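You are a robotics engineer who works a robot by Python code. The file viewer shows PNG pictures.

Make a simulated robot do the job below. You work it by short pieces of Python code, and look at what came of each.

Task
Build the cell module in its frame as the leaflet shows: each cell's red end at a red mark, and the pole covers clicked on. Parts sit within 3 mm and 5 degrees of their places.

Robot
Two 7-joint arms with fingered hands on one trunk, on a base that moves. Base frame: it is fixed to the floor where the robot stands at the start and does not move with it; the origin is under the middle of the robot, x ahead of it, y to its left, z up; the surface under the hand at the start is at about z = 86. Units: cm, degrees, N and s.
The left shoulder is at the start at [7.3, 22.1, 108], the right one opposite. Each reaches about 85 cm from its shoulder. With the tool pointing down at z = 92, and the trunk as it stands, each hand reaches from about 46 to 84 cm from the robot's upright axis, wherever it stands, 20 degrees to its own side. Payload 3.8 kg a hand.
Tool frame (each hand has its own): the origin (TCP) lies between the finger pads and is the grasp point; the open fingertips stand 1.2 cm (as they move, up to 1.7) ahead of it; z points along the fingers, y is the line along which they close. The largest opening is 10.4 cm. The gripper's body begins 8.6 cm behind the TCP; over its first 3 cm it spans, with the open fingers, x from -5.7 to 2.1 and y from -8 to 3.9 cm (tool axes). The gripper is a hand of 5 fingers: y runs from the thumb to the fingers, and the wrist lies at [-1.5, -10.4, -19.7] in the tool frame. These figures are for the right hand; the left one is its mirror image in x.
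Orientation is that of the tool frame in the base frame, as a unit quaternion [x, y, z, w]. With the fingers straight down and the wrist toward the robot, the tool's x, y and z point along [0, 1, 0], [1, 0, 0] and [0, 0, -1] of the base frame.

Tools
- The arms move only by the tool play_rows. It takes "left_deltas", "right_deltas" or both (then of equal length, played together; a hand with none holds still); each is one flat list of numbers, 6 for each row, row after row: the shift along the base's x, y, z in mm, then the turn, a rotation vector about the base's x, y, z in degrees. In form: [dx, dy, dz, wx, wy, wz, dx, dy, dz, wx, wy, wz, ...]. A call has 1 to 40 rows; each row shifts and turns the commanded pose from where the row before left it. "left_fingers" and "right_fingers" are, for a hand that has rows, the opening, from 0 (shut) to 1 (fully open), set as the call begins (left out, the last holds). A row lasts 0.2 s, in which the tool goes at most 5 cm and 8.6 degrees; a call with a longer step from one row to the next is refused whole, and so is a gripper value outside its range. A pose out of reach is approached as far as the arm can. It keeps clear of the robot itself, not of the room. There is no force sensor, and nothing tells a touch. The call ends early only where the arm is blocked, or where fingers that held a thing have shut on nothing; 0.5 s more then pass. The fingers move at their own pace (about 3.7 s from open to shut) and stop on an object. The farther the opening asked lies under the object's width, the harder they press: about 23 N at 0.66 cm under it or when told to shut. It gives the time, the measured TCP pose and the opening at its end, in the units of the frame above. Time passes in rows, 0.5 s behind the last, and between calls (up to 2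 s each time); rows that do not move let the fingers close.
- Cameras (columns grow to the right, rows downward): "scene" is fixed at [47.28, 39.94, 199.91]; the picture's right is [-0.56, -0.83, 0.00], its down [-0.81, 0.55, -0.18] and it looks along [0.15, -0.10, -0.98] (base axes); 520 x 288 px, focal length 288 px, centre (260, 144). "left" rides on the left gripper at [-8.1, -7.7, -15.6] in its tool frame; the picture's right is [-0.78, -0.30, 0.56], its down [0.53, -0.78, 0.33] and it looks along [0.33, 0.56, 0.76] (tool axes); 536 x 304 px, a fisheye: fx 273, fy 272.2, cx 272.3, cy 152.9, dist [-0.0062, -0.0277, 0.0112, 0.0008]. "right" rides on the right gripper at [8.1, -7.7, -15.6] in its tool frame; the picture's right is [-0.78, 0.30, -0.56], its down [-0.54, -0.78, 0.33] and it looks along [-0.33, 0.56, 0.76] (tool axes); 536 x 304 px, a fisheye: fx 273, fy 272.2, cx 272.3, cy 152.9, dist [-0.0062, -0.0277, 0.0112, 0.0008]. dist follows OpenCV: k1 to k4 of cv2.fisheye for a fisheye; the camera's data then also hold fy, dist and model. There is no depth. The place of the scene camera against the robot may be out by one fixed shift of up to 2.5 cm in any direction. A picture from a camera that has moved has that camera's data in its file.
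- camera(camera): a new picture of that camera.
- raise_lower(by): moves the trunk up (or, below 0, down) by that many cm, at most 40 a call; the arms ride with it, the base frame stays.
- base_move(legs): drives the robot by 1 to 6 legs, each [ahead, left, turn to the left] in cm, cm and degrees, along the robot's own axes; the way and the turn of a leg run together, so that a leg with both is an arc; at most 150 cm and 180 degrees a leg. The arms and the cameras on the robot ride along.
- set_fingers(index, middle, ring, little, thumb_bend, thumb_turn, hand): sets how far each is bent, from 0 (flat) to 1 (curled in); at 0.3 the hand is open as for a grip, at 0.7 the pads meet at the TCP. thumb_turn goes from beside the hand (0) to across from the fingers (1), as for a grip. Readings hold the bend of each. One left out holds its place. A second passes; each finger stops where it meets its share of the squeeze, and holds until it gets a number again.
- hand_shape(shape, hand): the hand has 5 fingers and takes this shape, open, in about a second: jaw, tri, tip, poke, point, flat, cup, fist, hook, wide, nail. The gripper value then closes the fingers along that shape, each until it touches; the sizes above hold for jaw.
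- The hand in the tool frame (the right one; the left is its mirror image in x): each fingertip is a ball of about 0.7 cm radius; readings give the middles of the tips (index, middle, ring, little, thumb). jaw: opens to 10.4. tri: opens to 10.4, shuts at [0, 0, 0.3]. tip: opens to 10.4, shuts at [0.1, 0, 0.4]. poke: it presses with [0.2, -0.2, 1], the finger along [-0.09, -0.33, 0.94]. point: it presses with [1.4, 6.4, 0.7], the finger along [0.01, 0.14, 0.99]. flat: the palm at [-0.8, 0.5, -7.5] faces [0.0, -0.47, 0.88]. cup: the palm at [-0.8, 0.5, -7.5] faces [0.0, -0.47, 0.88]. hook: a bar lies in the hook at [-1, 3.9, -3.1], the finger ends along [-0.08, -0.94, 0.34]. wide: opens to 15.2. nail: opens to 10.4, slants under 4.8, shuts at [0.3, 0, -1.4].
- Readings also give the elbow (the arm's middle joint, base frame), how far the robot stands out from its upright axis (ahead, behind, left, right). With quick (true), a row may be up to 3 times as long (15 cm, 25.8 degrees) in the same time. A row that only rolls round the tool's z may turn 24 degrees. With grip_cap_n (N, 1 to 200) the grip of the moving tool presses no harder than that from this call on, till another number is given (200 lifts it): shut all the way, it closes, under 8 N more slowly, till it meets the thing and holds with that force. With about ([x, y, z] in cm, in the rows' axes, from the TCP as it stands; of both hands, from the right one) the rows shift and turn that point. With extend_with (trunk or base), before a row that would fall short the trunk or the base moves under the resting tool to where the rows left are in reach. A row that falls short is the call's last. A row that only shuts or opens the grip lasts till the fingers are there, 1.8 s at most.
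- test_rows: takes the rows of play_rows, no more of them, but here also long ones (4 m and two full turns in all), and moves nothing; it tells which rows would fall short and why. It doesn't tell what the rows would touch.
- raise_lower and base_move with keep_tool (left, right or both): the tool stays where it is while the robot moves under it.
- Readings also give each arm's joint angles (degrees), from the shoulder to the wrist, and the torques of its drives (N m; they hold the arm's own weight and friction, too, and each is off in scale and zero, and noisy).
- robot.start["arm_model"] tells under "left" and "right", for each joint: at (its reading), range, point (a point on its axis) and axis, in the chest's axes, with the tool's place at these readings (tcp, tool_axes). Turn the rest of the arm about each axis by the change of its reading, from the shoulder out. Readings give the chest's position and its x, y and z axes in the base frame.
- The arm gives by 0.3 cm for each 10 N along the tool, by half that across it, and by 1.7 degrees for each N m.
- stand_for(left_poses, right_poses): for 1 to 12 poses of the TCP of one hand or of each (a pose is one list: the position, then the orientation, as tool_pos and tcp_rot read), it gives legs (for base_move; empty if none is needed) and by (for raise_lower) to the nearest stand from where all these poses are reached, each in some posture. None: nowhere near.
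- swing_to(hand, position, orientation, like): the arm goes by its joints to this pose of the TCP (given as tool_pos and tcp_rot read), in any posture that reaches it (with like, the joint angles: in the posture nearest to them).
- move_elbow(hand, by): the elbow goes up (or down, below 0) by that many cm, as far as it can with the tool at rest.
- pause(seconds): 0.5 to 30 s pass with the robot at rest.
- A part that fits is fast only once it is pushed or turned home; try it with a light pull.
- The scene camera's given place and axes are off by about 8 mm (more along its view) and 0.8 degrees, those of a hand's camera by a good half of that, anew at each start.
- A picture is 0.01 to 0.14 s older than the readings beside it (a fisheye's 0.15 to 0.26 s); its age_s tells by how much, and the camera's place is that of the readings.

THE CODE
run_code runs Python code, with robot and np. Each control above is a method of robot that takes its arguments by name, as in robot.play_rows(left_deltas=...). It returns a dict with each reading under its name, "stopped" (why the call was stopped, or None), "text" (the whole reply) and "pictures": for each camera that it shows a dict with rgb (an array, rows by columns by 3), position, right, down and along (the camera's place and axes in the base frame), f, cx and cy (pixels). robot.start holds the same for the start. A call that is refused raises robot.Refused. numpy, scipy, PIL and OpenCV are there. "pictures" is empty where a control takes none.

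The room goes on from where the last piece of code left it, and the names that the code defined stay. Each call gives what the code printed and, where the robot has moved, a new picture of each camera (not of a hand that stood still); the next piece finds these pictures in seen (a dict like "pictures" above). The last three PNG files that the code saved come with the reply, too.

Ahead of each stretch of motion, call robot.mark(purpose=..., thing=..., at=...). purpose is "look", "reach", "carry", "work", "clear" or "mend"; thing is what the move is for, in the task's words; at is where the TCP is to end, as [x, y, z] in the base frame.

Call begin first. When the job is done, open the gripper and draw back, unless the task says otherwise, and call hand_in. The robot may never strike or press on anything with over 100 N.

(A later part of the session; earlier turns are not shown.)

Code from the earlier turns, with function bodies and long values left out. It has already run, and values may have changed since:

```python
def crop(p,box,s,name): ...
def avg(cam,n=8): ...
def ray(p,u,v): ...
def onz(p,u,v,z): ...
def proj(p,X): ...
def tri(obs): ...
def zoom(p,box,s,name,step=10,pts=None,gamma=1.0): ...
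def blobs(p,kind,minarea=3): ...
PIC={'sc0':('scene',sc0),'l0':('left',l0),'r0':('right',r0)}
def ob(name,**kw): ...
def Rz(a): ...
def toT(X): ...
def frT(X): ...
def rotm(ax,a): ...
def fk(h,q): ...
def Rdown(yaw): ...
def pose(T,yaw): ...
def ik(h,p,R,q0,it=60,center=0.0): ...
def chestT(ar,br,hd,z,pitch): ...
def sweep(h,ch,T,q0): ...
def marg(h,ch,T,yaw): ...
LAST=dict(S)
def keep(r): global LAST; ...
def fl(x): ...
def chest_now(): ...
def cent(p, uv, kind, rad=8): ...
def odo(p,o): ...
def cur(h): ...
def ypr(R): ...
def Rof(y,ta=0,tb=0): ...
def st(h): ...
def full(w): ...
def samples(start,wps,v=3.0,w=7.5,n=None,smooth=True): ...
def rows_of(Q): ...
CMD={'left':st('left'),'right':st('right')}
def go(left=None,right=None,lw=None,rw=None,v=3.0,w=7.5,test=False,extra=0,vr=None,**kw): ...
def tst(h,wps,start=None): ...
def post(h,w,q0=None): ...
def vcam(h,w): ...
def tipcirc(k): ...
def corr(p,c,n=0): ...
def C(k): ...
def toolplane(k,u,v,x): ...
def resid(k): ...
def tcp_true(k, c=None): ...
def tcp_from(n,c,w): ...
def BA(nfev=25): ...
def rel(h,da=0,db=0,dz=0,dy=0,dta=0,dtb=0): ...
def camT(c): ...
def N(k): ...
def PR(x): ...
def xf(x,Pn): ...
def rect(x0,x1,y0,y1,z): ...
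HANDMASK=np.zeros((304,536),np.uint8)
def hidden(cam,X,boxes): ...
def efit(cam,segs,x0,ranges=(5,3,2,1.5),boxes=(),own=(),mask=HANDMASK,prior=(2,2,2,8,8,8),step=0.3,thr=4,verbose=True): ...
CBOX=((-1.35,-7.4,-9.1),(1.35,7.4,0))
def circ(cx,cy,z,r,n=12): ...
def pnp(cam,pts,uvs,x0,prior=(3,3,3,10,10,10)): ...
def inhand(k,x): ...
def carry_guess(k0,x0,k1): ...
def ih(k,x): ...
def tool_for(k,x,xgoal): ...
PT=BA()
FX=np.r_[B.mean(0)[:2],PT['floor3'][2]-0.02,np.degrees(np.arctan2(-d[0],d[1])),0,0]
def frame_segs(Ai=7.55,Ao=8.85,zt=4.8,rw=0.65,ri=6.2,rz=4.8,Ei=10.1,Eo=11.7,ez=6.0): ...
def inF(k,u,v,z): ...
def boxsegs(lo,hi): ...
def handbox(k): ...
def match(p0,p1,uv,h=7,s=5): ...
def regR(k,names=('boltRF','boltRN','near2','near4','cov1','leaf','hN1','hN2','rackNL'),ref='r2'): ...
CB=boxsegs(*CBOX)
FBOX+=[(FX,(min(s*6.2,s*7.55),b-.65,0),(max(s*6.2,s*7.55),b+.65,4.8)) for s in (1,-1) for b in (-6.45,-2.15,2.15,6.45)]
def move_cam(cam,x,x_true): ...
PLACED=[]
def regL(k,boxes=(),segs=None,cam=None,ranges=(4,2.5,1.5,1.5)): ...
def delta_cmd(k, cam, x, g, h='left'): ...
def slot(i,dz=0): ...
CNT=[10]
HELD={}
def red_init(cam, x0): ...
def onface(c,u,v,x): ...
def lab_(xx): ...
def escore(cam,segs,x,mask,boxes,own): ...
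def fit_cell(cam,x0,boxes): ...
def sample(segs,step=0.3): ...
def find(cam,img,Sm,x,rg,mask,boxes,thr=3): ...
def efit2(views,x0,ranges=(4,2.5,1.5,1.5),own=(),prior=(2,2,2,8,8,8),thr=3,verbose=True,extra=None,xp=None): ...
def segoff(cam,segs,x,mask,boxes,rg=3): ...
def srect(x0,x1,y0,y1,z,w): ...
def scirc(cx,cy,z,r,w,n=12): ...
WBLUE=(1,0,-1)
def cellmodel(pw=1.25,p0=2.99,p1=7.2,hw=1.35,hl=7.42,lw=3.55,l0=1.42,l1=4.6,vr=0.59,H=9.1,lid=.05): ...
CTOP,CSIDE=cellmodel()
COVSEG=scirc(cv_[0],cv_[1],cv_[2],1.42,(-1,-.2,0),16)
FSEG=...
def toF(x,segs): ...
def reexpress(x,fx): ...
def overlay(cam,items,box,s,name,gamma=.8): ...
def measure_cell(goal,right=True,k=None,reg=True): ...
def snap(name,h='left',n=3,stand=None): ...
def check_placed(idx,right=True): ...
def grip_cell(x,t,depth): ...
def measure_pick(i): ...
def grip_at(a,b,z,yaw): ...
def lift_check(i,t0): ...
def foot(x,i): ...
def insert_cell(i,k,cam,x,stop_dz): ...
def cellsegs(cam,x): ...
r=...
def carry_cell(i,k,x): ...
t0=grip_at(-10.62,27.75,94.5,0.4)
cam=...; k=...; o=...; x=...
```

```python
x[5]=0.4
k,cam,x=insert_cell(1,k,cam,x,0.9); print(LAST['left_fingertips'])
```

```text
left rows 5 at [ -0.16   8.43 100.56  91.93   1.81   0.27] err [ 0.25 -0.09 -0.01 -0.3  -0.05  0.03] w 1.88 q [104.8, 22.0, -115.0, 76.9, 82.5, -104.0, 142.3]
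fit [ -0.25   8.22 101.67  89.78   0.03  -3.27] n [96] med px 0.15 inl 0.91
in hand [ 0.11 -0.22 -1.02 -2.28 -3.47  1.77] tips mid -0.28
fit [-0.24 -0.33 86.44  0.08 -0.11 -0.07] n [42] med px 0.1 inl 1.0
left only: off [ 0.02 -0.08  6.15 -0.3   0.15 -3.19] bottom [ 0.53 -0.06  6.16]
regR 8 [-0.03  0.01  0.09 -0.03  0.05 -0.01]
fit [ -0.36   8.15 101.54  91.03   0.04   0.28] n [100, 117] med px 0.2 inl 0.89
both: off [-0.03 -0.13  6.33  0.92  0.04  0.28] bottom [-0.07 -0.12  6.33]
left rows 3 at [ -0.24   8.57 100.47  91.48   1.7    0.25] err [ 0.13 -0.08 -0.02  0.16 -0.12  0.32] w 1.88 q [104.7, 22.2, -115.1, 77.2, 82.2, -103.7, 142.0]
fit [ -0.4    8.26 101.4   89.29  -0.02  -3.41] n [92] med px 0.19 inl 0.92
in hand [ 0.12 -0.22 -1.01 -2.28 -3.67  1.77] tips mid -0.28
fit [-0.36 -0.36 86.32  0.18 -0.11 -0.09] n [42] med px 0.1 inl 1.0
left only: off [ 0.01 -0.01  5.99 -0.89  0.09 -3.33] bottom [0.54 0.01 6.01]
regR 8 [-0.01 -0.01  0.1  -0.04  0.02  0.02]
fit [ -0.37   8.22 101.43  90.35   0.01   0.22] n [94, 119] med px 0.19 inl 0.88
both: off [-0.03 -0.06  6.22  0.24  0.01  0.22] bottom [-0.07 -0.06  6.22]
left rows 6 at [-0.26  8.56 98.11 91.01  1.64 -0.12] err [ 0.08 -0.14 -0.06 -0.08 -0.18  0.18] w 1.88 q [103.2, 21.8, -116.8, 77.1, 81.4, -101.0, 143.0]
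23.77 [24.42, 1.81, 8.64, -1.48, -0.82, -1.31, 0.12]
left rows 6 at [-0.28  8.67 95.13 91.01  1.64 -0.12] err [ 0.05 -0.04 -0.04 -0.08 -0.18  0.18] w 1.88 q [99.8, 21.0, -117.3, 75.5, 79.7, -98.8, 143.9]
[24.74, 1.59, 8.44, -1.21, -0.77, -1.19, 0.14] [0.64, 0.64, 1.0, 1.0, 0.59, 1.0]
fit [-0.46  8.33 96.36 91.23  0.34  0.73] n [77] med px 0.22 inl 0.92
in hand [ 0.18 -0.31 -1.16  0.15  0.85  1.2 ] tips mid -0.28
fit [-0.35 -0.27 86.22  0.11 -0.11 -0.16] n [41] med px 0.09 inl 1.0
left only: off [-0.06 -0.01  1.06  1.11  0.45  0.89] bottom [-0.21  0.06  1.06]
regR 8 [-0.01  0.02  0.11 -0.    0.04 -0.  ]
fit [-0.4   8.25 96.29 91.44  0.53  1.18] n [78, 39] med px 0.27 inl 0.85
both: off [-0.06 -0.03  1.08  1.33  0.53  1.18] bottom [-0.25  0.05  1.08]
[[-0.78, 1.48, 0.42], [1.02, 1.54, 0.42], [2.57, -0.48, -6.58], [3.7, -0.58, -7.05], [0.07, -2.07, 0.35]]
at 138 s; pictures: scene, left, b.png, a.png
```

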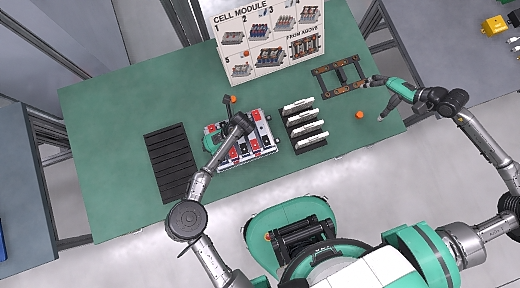

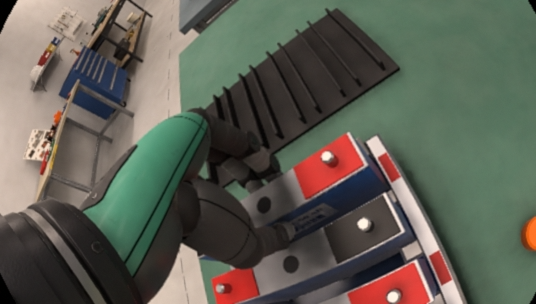

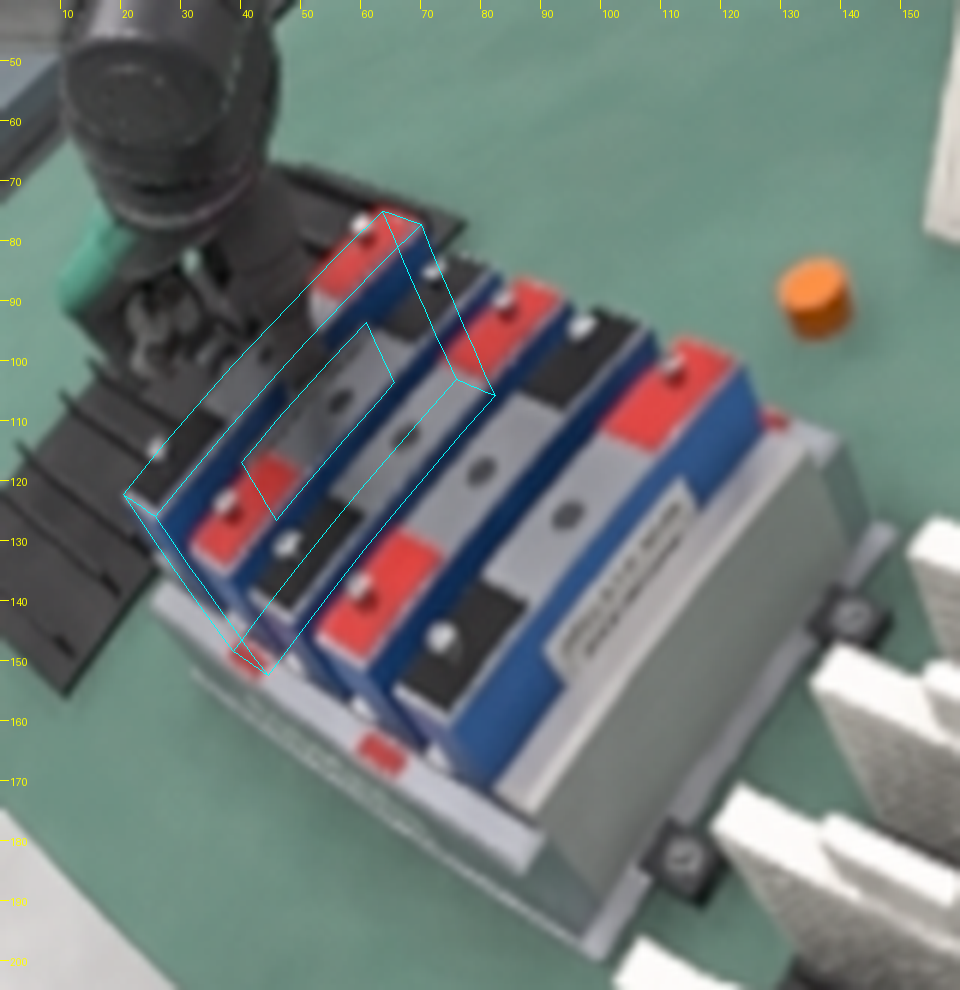

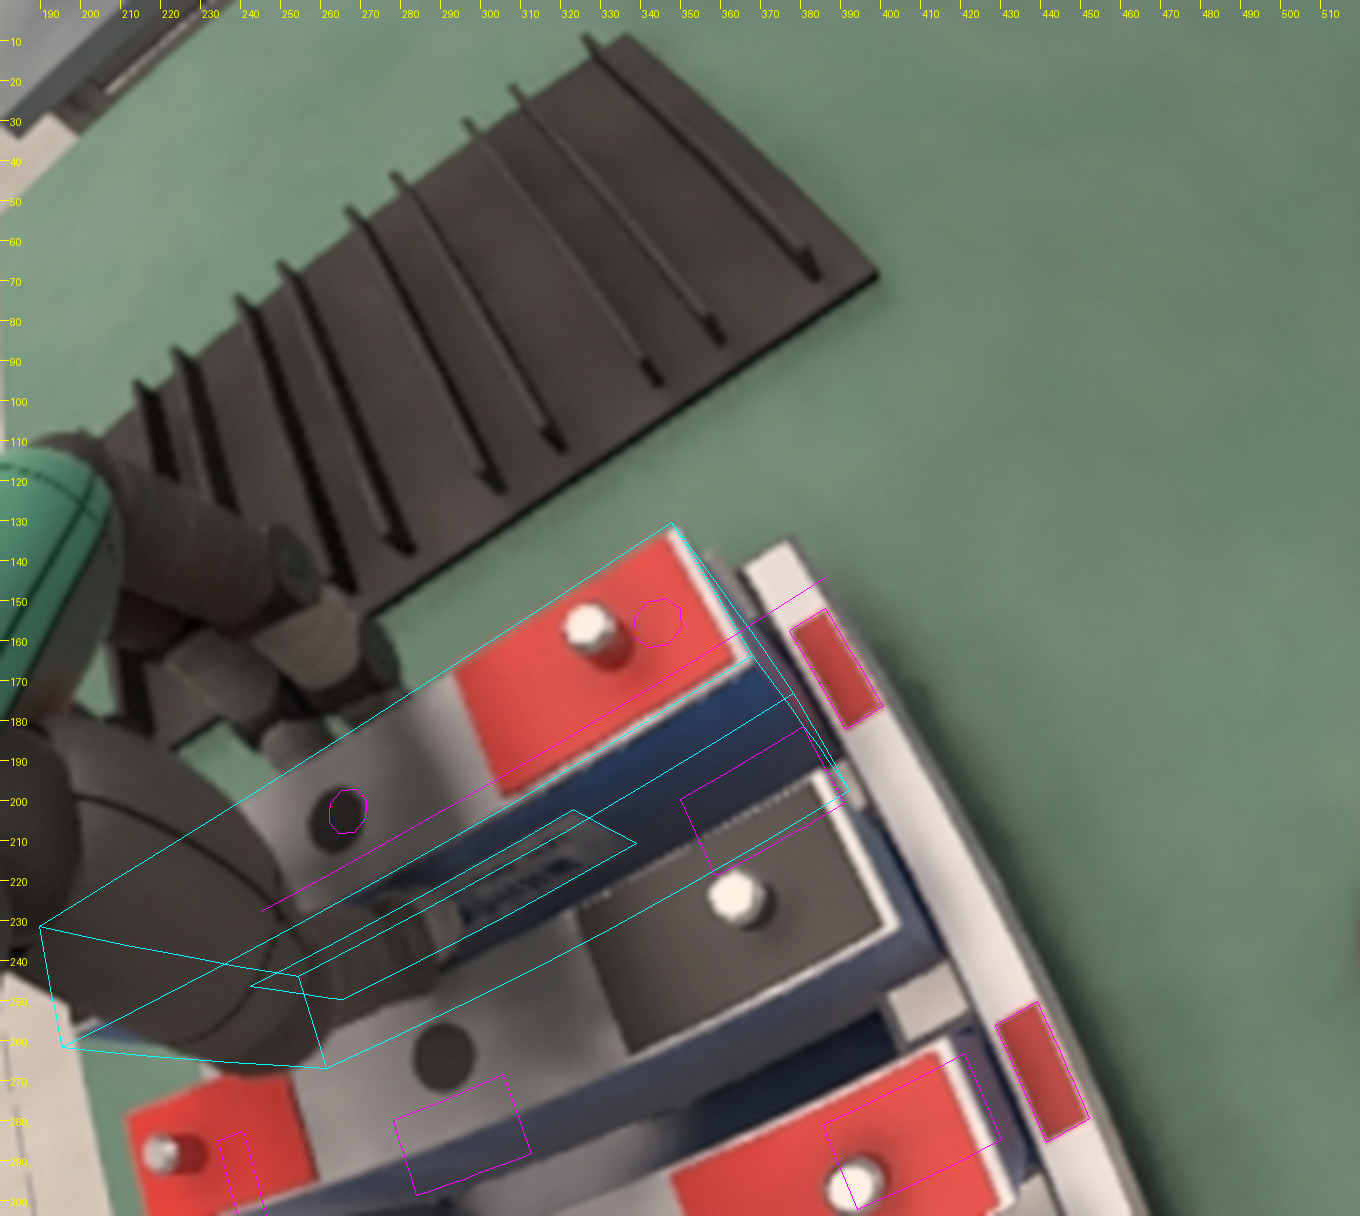

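```python
r=go(left=[rel('left',0,0,-0.4)],v=0.4); print(r['left_joint torques'])
robot.mark(purpose='clear',thing='cell',at=fl(frT(rel('left',dz=5)[:3])))
r=keep(robot.set_fingers(hand='left',thumb_bend=0.585,index=0.56,middle=0.56))
o=check_placed([5,4,3,2,1])
if abs(o[1][2]-slot(1)[2])<0.3:
    PLACED.append((slot(1),)+CBOX); r=go(left=[rel('left',dz=1.8)],v=1.0)
c17,_=regL('l18',[(slot(4,5.2),(-1.5,-7.55,-9.25),(1.5,7.55,.1))]) if False else (None,None)
_P=PLACED[:]; PLACED[:]=_P[:1]; c18,_=regL('l18',[(slot(4,5.2),(-1.5,-7.55,-9.25),(1.5,7.55,.1))]); PLACED[:]=_P
def spacer_segs(hw=0.68,hl=6.0,H=8.9,tw=0.4,tl=2.0,th=2.1):
    return boxsegs((-hw,-hl,-H),(hw,hl,0))+boxsegs((-tw,-tl,0),(tw,tl,th))
print({n:toT(PT[n]) for n in ('spNL','spFL','spNR','spFR','tab1','tab2','rackNL')})
sp1=np.mean([toT(PT[n]) for n in ('spNL','spFL','spNR','spFR')],0)
SPR=[np.r_[sp1+[4.72*i,0,0],0,0,0] for i in range(4)]
overlay(c18,[(x,spacer_segs()) for x in SPR],(210,5,390,170),6.5,'a.png',gamma=1.3)
overlay(camT(C('r2')),[(x,spacer_segs()) for x in SPR],(95,115,235,275),7,'b.png',gamma=1.3)
overlay(camT(C('l0')),[(x,spacer_segs()) for x in SPR],(355,0,470,100),9,'c.png',gamma=1.3)
```

```text
left rows 3 at [-0.19  8.69 94.83 91.01  1.77 -0.21] err [ 0.15 -0.02  0.06 -0.08 -0.05  0.09] w 1.88 q [99.5, 20.8, -117.4, 75.4, 79.4, -98.7, 144.2]
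[23.24, 1.18, 8.2, -1.19, -0.73, -1.24, 0.1]
fit [-0.47 -0.53 86.41 -0.04 -0.09 -0.16] n [40] med px 0.09 inl 1.0
regR 8 [-0.05  0.02  0.02 -0.03 -0.04 -0.02]
5 off [ 0.11 -0.03 -0.01 -0.08  2.05 -0.37]
4 off [ 0.02 -0.19  0.19 -0.92  0.95  0.54]
3 off [-0.06 -0.06  0.12  0.08  1.4  -0.46]
2 off [ 0.01 -0.22  0.12  0.    1.34  0.52]
1 off [-0.02  0.14  0.1   0.26 -1.37 -0.05]
left rows 3 at [-0.25  8.7  96.65 91.01  1.9  -0.31] err [ 0.08 -0.01  0.08 -0.08  0.08 -0.01] w 3.6 q [102.2, 21.3, -118.1, 76.5, 81.1, -99.5, 143.6]
fit [-0.13 -0.16 86.23  0.31  0.17 -0.05] n [135] med px 0.1 inl 0.9
{'spNL': array([-11.1 , -19.9 ,  94.96]), 'spFL': array([ -9.74, -19.89,  94.96]), 'spNR': array([-11.08, -31.95,  94.96]), 'spFR': array([ -9.64, -31.93,  94.96]), 'tab1': array([-10.29, -25.91,  97.03]), 'tab2': array([ -5.53, -25.88,  97.09]), 'rackNL': array([-13.49, -19.2 ,  86.03])}
at 142 s; pictures: scene, left, a.png, b.png, c.png
```

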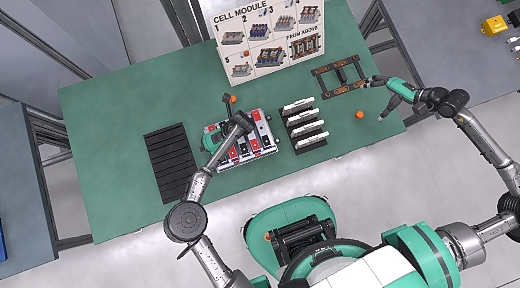

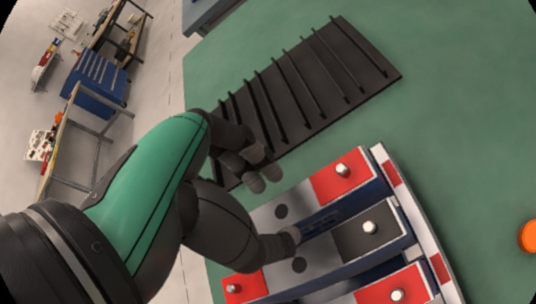

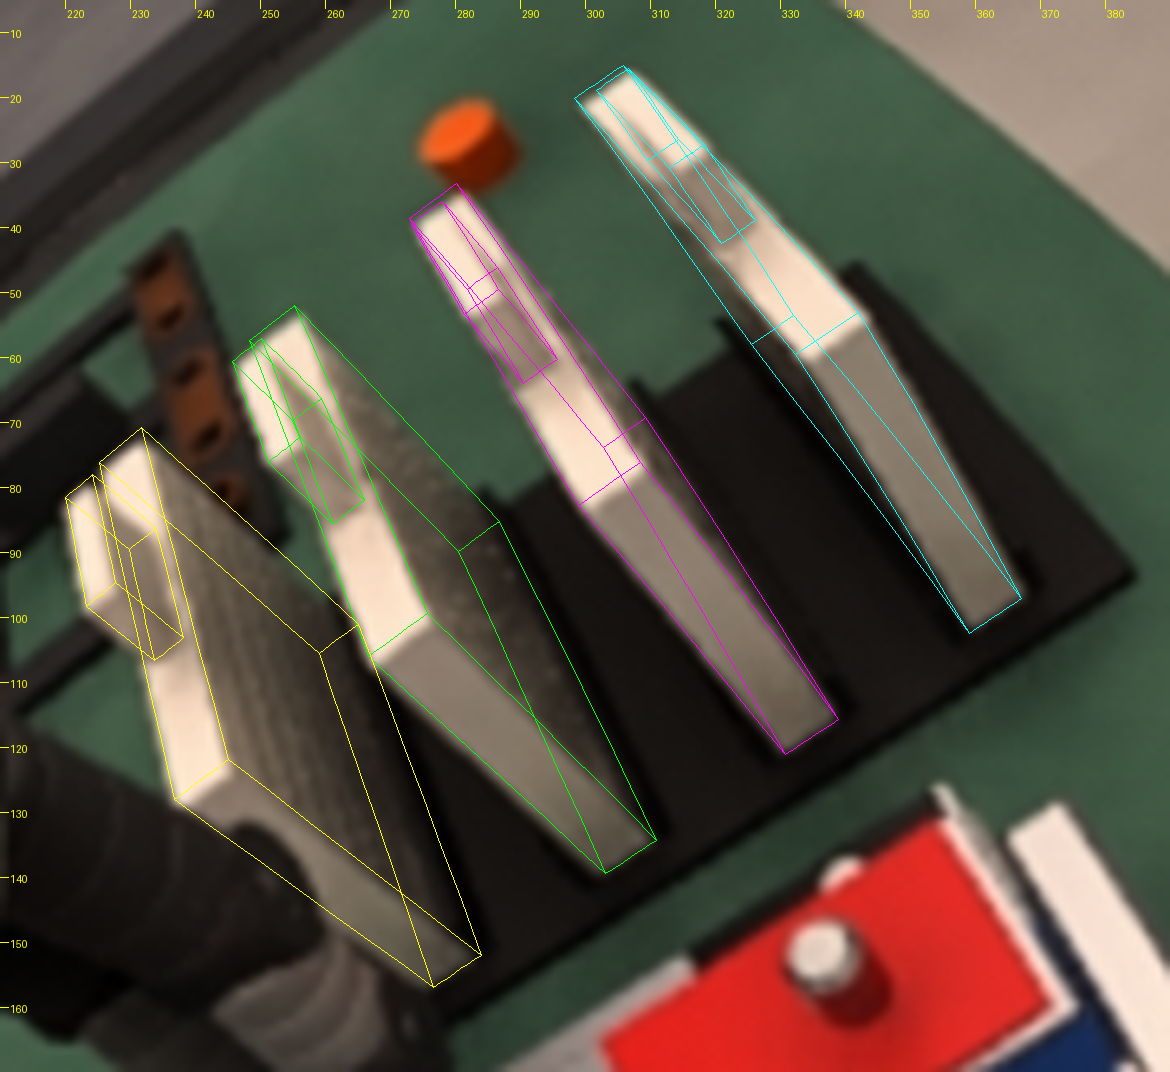

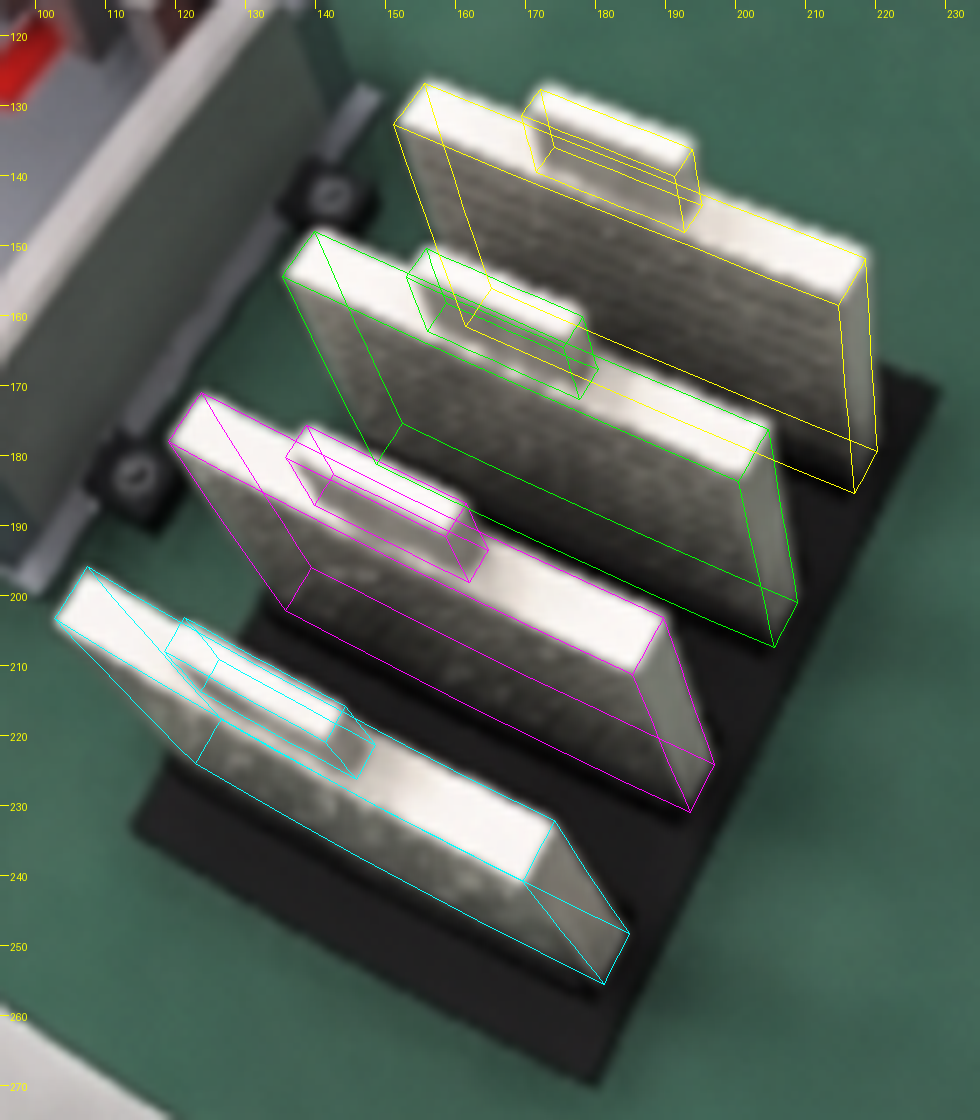

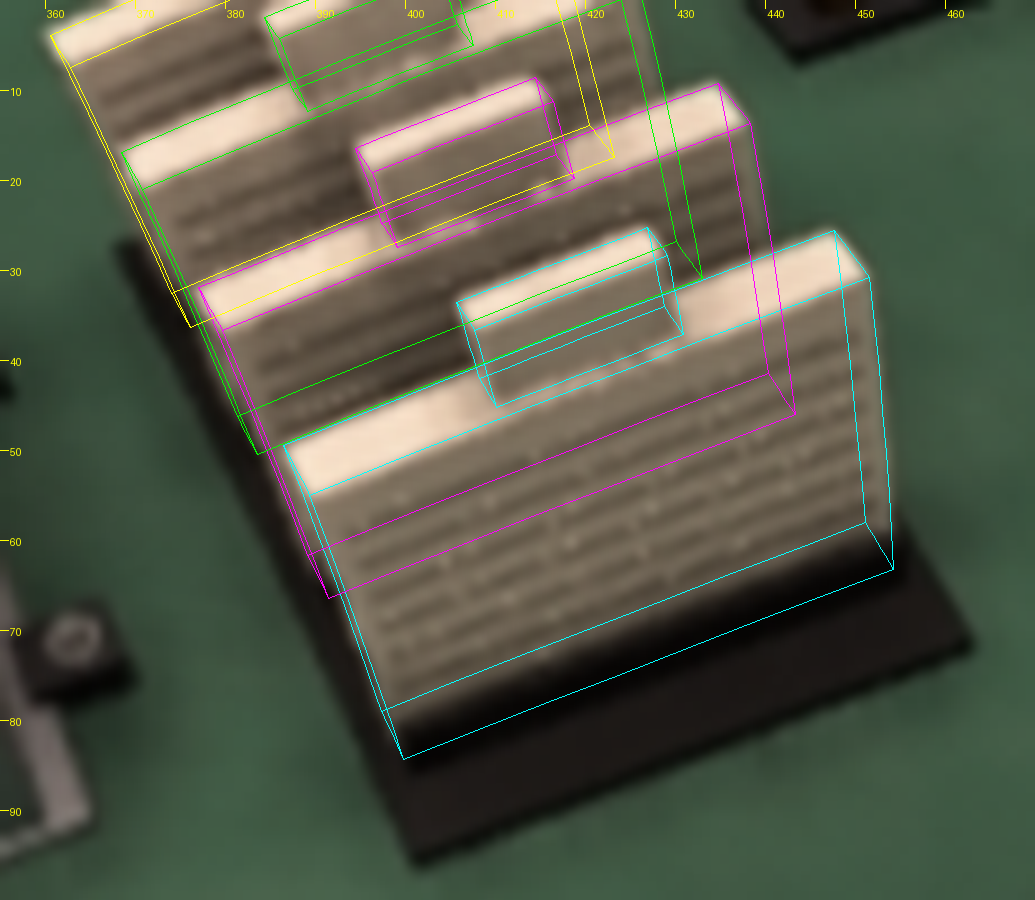

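```python
def tlong(wp,h='left'):
    Q=samples(CMD[h],wp,v=9,w=18,smooth=False); return len(Q),robot.test_rows(**{h+'_deltas':fl(rows_of(Q))})['text'].split('\n')[0][:250]
for a,b in ((3.8,6.1),(-0.95,1.8),(-5.7,-2.5),(-10.4,-6.8)):
    print(tlong([rel('left',dz=3.5),[a,-25.9,100,0],[a,-25.9,96.8,0],[a,-25.9,108,0],[0,b,108,-90],[0,b,97,-90]]))
    for w_ in ([a,-25.9,96.8,0],[a,-25.9,108,0]): print(post('left',w_,[110,10,-80,75,85,-80,60]))
ch=chest_now()
for da,db in ((0,0),(4,-8),(6,-12),(6,-16),(6,-20),(8,-24),(8,-28)):
    c2=(ch[0]+[da,db,0],ch[1])
    print(da,db,np.round([marg('left',c2,T,y) for T,y in (([3.8,-25.9,96.8],0),([-10.4,-25.9,96.8],0),([-10.4,-25.9,108],0),([0,6,108],-90),([0,-6.8,97],-90),([11,-48.5,88.5],-90),([0,0,98],-90),([-6.7,-49,87],-60),([5.3,-8.9,98],-60),([17,-2.9,87],-30),([-5.9,8.3,98],-30))]))
```

```text
(15, 'every row is in reach')
(array([ 81.58,  -9.01, -87.24,  55.  ,  43.59, -72.18,  70.06]), np.float64(0.00025013901474573157), np.float64(13.98645352184673))
(array([ 97.15,  -8.23, -89.43,  57.  ,  59.38, -77.01,  68.25]), np.float64(0.0002335528111725139), np.float64(14.769158920370785))
(15, 'every row is in reach')
(array([ 82.54,  -3.8 , -90.48,  70.32,  43.71, -77.79,  79.14]), np.float64(0.00013206714770343323), np.float64(19.20179248017755))
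(array([100.65,  -3.4 , -93.16,  71.95,  62.19, -79.97,  78.3 ]), np.float64(0.00013368754096924752), np.float64(19.6006595659924))
(15, 'every row is in reach')
(array([ 85.08,  -1.04, -94.49,  82.08,  45.49, -81.73,  87.96]), np.float64(0.00011282941021541285), np.float64(21.957676581091654))
(array([105.08,  -0.95, -96.41,  83.57,  65.59, -81.64,  87.39]), np.float64(0.00011108027555433818), np.float64(22.052094016678772))
(15, 'every row is in reach')
(array([ 88.51,  -0.22, -98.44,  91.62,  47.98, -84.67,  96.69]), np.float64(0.00012342038118305366), np.float64(22.7818987272908))
(array([109.78,  -0.2 , -98.75,  93.05,  69.08, -82.69,  95.82]), np.float64(0.0001100719137513129), np.float64(22.80293960538425))
0 0 [14. 23. 23. 33. 48. -1. 44. -1. 49. -1. 29.]
4 -8 [34. 30. 29. 32. 49. -1. 44.  3. 58. 46. 24.]
6 -12 [39. 21. 20. 30. 49. -1. 44. 15. 52. 55. 23.]
6 -16 [40. 15. 14. 27. 46. -1. 41. 23. 53. 53. 27.]
6 -20 [39. 11.  9. 23. 44. -1. 37. 31. 55. 49. 33.]
8 -24 [32.  3.  1. 21. 43. -1. 36. 39. 53. 53. 35.]
8 -28 [29.  0. -1. 16. 39. 14. 32. 41. 52. 47. 42.]
at 142 s; pictures: scene
```

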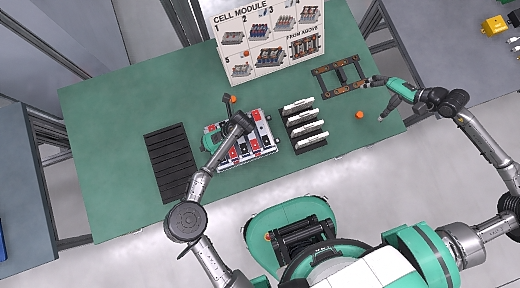

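```python
SB=((-0.65,-6.0,-8.85),(0.65,6.0,0)); TB=((-0.4,-2.0,0),(0.4,2.0,2.2))
SPSEG=boxsegs(*SB)+boxsegs(*TB)[4:]
SPTOP=srect(-.65,.65,-6,6,0,(-1,-1,-1))+srect(-.4,.4,-2,2,2.2,(-1,-1,-1))
RAIL=[(SPR[0],(-3,-6.7,-9.2),(17,6.7,-7.2))]
c0l=camT(C('l0')); c2r=camT(C('r2')); c0r=camT(C('r0'))
for i in range(4):
    oth=[(SPR[j],)+B_ for j in range(4) if j!=i for B_ in (SB,TB)]+RAIL
    SPR[i]=efit2([(c18,SPSEG,HANDMASK,oth),(c2r,SPSEG,None,oth),(c0l,SPSEG,None,oth),(c0r,SPSEG,None,oth)],SPR[i],own=[SB,TB],ranges=(2,1.5,1.5),prior=(1,1,1,1,.05,.05))
robot.mark(purpose='reach',thing='spacer',at=fl(frT([SPR[3][0],SPR[3][1],96.8])))
wp=[rel('left',dz=3.0),[SPR[3][0],-23,100.3,6,0,-2],[SPR[3][0]+.1,SPR[3][1]+.05,99.2,0,0,-2]]
t=go(left=wp,v=[2,3.2,1.5],test=True).split('\n')[0]; print(t)
if t.startswith('every'): r=go(left=wp,v=[2,3.2,1.5],lw=2.4,extra=2,grip_cap_n=11)
def measure_sp_pick(i):
    CNT[0]+=1; k='l%d'%CNT[0]; snap(k); n=N(k)
    bx=[(SPR[j],)+B_ for j in range(i) for B_ in (SB,TB)]+RAIL
    segs=list(SPSEG)
    for j in range(max(0,i-1),i):
        d=SPR[j][:3]-SPR[i][:3]; segs+=[(np.array(s[0])+d,np.array(s[1])+d,s[2],s[3]) for s in SPTOP]
    own=[SB,TB]+[(np.array(B_[0])+SPR[j][:3]-SPR[i][:3],np.array(B_[1])+SPR[j][:3]-SPR[i][:3]) for j in range(i) for B_ in (SB,TB)]
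    x0=SPR[i]+[0,.05,.2,0,0,0]
    x=efit2([(n,SPTOP,HANDMASK,RAIL)],x0,own=own,ranges=(7,5,3),prior=(.3,.3,.1,.5,.1,.1),verbose=False)
    x=efit2([(n,segs,HANDMASK,RAIL)],x,own=own,ranges=(2.5,1.5,1.5),prior=(.3,.3,.1,.5,.1,.1),xp=x0)
    print('tcp',PIC[k][1]['tcp'],'read',st('left'),'spacer - tcp',x[:3]-PIC[k][1]['tcp'][:3],LAST['left_fingertips'])
    overlay(n,[(x,segs)],(180,90,450,304),4.5,'a.png',gamma=1.1)
    return k,x
k,x=measure_sp_pick(3)
```

```text
fit [-10.42 -25.92  94.95   0.34   0.01   0.01] n [160, 176, 181, 171] med px 0.4 inl 0.74
fit [ -5.67 -25.92  94.99   0.34   0.02   0.02] n [168, 186, 161, 172] med px 0.36 inl 0.76
fit [ -0.89 -25.9   95.01   0.36   0.01  -0.01] n [166, 181, 108, 167] med px 0.34 inl 0.74
fit [  3.91 -25.89  94.98   0.22   0.     0.01] n [111, 179, 57, 158] med px 0.3 inl 0.75
every row is in reach
left rows 18 at [  4.1  -25.8   99.23  -0.25   0.25  -1.93] err [ 0.1   0.04  0.03 -0.25  0.25  0.07] w 2.27 q [90.0, -8.3, -97.0, 57.6, 53.0, -69.3, 74.9]
fit [  3.97 -25.8   95.09  -0.01  -0.07   0.07] n [212] med px 0.35 inl 0.8
tcp [  4.09 -25.9   99.22  -0.08   0.26  -2.06] read [  4.1  -25.8   99.23  -0.25   0.25  -1.93] spacer - tcp [-0.12  0.09 -4.13] [[-0.84, 1.95, 0.39], [0.9, 1.88, 0.35], [2.51, -0.69, -5.56], [3.64, -0.82, -6.26], [0.07, -2.01, 0.38]]
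at 145 s; pictures: scene, left, a.png
```

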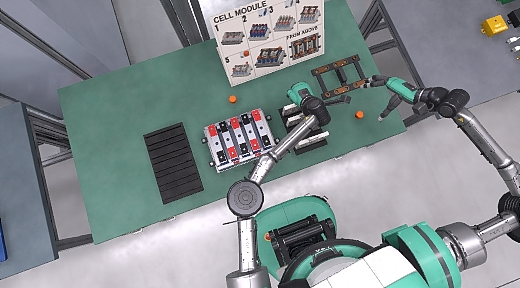

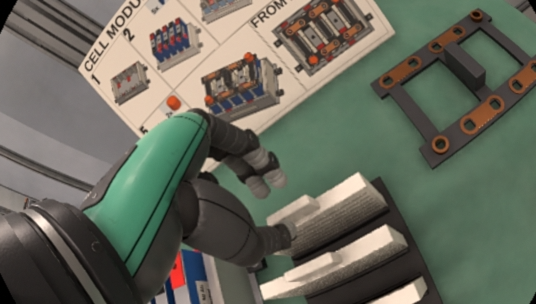

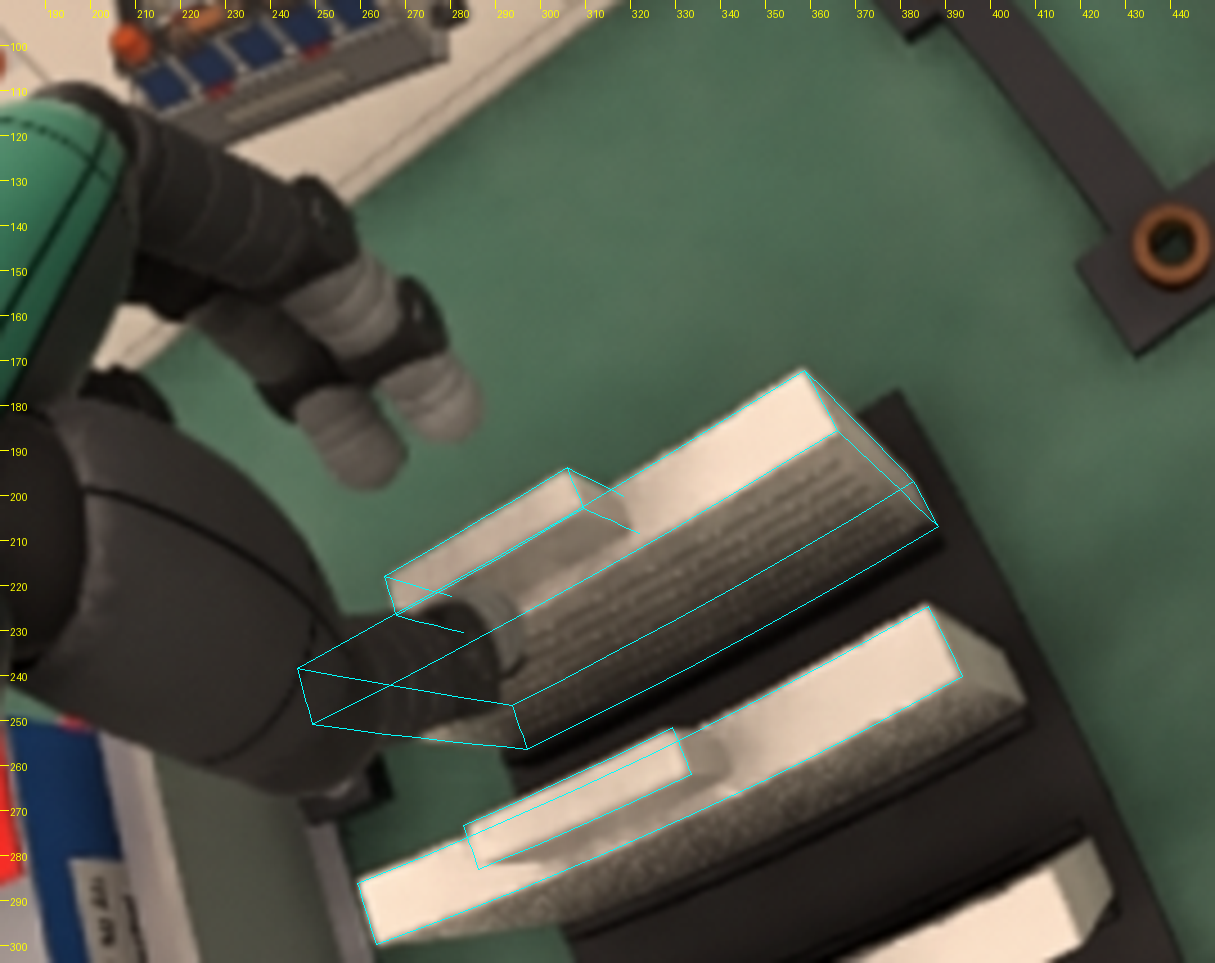

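```python
KCAR=k
def gap(i,dz=0): return np.r_[xf(FX,[(0,(2.5-i)*4.3,8.87+dz)])[0],FX[3]-90,0,0]
def grip_sp(i,k,x,j):
    w=PIC[k][1]['tcp']; d=x[:3]-w[:3]+[0.03,0,1.72]
    r=go(left=[rel('left',d[0],d[1],-0.5,x[3]-w[3]),rel('left',*d,x[3]-w[3])],v=[0.8,1.2])
    if r['stopped'] or st('left')[2]-CMD['left'][2]>0.4: print('held up'); return False
    r=go(left=[CMD['left']],lw=0,extra=2); print(r['left_fingertips'])
    w=st('left'); PIC['g']=('left',{'tcp':w}); HELD.update(k='g',x=np.r_[w[:3]+[-.05,0,-1.72],w[3],0,0])
    robot.mark(purpose='carry',thing='spacer',at=fl(frT(gap(j,1.8)[:3])))
    r=go(left=[rel('left',dz=2),rel('left',dz=12)],v=[1.0,2.5])
    return not r['stopped']
def measure_sp(goal,reg=True,k=None):
    if k is None:
        CNT[0]+=1; k='l%d'%CNT[0]; snap(k)
    n=N(k); x0=carry_guess(HELD['k'],HELD['x'],k); tp=PIC[k][1]['tips']; ym=((tp[0,1]+tp[1,1])/2+tp[4,1])/2
    w=PIC[k][1]['tcp']; mid=w[:3]+Rof(*w[3:])@[0,ym,0.37]
    ex=lambda y:[((mid-y[:3])@PR(y))[0]/0.07]
    x=efit2([(n,SPTOP,HANDMASK,[])],x0,own=[SB,TB],ranges=(8,5,3),prior=(.2,.2,.1,3,.5,.5),verbose=False,extra=ex)
    x=efit2([(n,SPTOP+SPSEG[:4]+SPSEG[8:12],HANDMASK,FBOX+PLACED)],x,own=[SB,TB],ranges=(6,4,2.5,1.5,1.5),prior=(.2,.2,.15,3,3,3),extra=ex,xp=x0)
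    HELD.update(k=k,x=x); print('in hand',ih(k,x),'tips mid',round(ym,2))
    if not reg:
        overlay(n,[(x,SPSEG)],(180,100,450,304),4.5,'a.png',gamma=1); return k,n,x
    cam,fx=regL(k,[(x,(-.8,-6.15,-9),(.8,6.15,.1))],ranges=(7,5,3,1.5,1.5)); x=reexpress(x,fx)
    print('left only: off',x-goal,'bottom',xf(x,[(0,0,-8.85)])[0]-xf(goal,[(0,0,-8.85)])[0])
    kr='r'+k[1:]; snap(kr,'right'); cr=regR(kr); hb=handbox(k); measure_sp.cr=cr
    x=efit2([(cam,SPTOP+SPSEG[:4]+SPSEG[8:12],HANDMASK,FBOX+PLACED),(cr,SPSEG[:12],None,hb+FBOX+PLACED)],x,own=[SB,TB],ranges=(3,2,1.5,1.5))
    print('both: off',x-goal,'bottom',xf(x,[(0,0,-8.85)])[0]-xf(goal,[(0,0,-8.85)])[0])
    overlay(cr,[(x,SPSEG)],(0,20,160,185),6,'b.png',gamma=1)
    overlay(cam,[(x,SPSEG),(FX,FSEG+COVSEG)]+[(slot(i),CB[4:8]) for i in range(1,6)],(180,0,520,304),4,'a.png',gamma=1)
    return k,cam,x
if grip_sp(3,k,x,1): k,cam,x=measure_sp(gap(1),reg=False)
```

```text
left rows 4 at [  3.91 -25.74  96.83  -0.18   0.25  -1.93] err [-0.    0.01  0.04 -0.25  0.25  0.07] w 2.27 q [83.8, -8.1, -92.0, 57.2, 45.2, -70.4, 73.7]
left rows 4 at [  3.92 -25.75  96.82   0.08   0.21  -2.18] err [ 0.01  0.    0.03  0.    0.21 -0.18] w 0.15 q [83.9, -8.0, -92.1, 57.2, 45.2, -70.4, 73.8]
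[[-0.89, 0.62, 0.38], [0.87, 0.78, 0.38], [2.47, -0.62, -6.27], [3.61, -0.7, -6.92], [-0.02, -1.04, 0.3]]
left rows 7 at [  3.97 -25.68 108.77   0.08   0.12  -2.11] err [ 0.05  0.07 -0.02  0.    0.12 -0.11] w 0.15 q [93.9, -7.6, -84.2, 59.1, 51.8, -79.7, 67.7]
fit [  3.84 -25.67 107.08  -2.28  -0.45  -0.03] n [117] med px 0.1 inl 0.85
in hand [-0.02 -0.21  1.61 -2.22 -0.74  2.08] tips mid -0.17
at 150 s; pictures: scene, left, a.png
```

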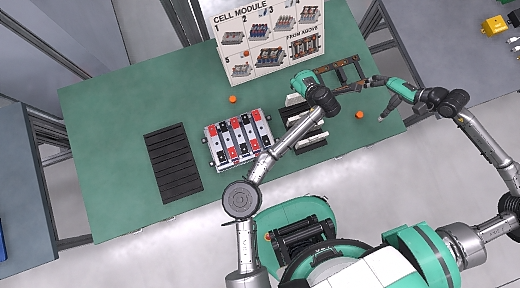

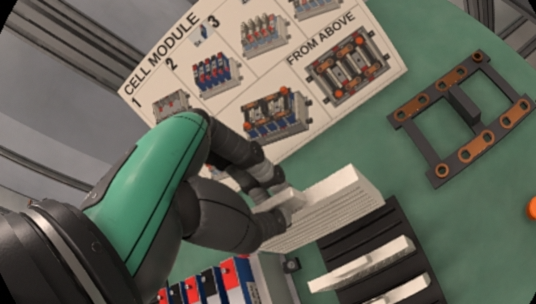

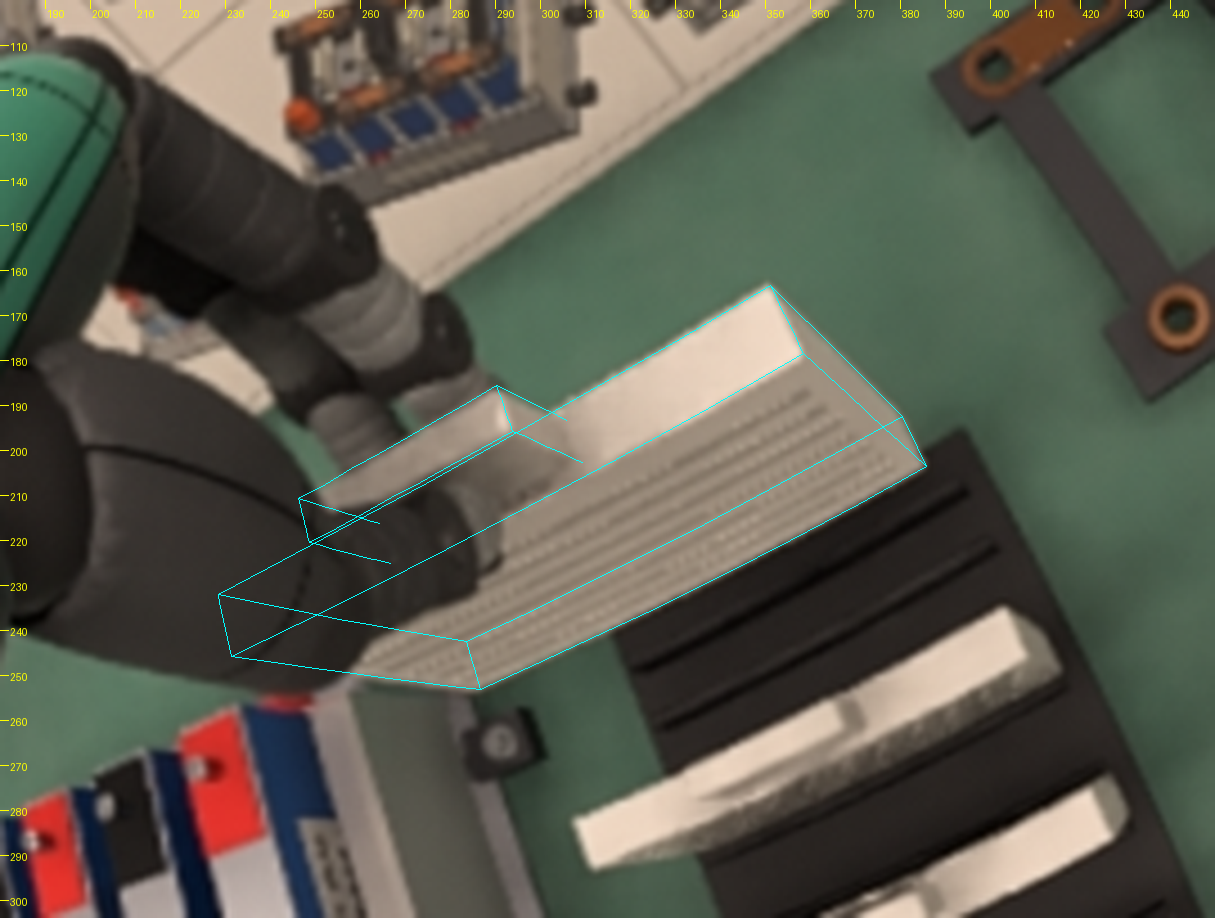

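```python
KCAR2=k
def carry_sp(j,k,x):
    g=tool_for(k,x,gap(j,10.0)+[0.05,0.12,0,0,0,0]); mid=g.copy(); mid[2]=CMD['left'][2]-0.5
    t=go(left=[mid,g],v=[3,1.0],w=7,test=True).split('\n')[0]; print(t)
    if t.startswith('every'): return not go(left=[mid,g],v=[3,1.0],w=7,extra=2)['stopped']
CTOP2=CTOP+[((sg*1.25,3.03,0.03),(sg*1.25,7.2,0.03),(sg,0,0),(1,1,1)) for sg in (1,-1)]
def cells_now(cam,cr,k,boxes=(),idx=range(1,6)):
    out={}; hb=handbox(k)
    for i in idx:
        oth=[b for b in PLACED if np.linalg.norm(b[0][:2]-slot(i)[:2])>1]+list(boxes)
        out[i]=efit2([(cam,CTOP2,HANDMASK,oth)]+([(cr,CTOP2,None,hb+oth)] if cr is not None else []),slot(i),ranges=(3,2,1.5),prior=(.3,.3,.01,.7,.01,.01),verbose=False); print('cell',i,(out[i]-slot(i))[[0,1,3]],[len(u) for u in efit2.uv])
    return out
if carry_sp(1,k,x):
    k,cam,x=measure_sp(gap(1)); CN=cells_now(cam,measure_sp.cr,k,[(x,)+SB])
```

```text
every row is in reach
left rows 18 at [ -0.23   6.26 106.56 -87.6   -2.39  -1.06] err [ 0.04  0.16 -0.04  0.06 -0.34 -0.24] w 0.17 q [80.0, 45.0, -67.0, 76.0, 110.9, -79.8, -60.1]
fit [ -0.2    6.26 105.06 -90.09  -0.13  -0.39] n [124] med px 0.3 inl 0.79
in hand [-0.08 -0.25  1.54 -2.53 -0.72  2.14] tips mid -0.16
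fit [-0.16 -0.16 86.47  0.2   0.05  0.01] n [96] med px 0.1 inl 0.97
left only: off [-0.01 -0.01  9.71 -0.29 -0.18 -0.4 ] bottom [ 0.05 -0.04  9.71]
regR 8 [-0.01  0.01  0.04 -0.04  0.02 -0.  ]
fit [ -0.37   6.18 104.85 -90.2   -0.28  -0.61] n [120, 170] med px 0.3 inl 0.77
both: off [-0.04  0.05  9.87 -0.31 -0.28 -0.61] bottom [0.05 0.01 9.87]
cell 1 [ 0.05 -0.06  0.15] [93, 17]
cell 2 [0.05 0.08 1.25] [19, 83]
cell 3 [-0.04 -0.13  0.82] [45, 91]
cell 4 [0.01 0.   0.91] [54, 83]
cell 5 [ 0.01 -0.11  0.54] [51, 84]
at 154 s; pictures: scene, left, b.png, a.png
```

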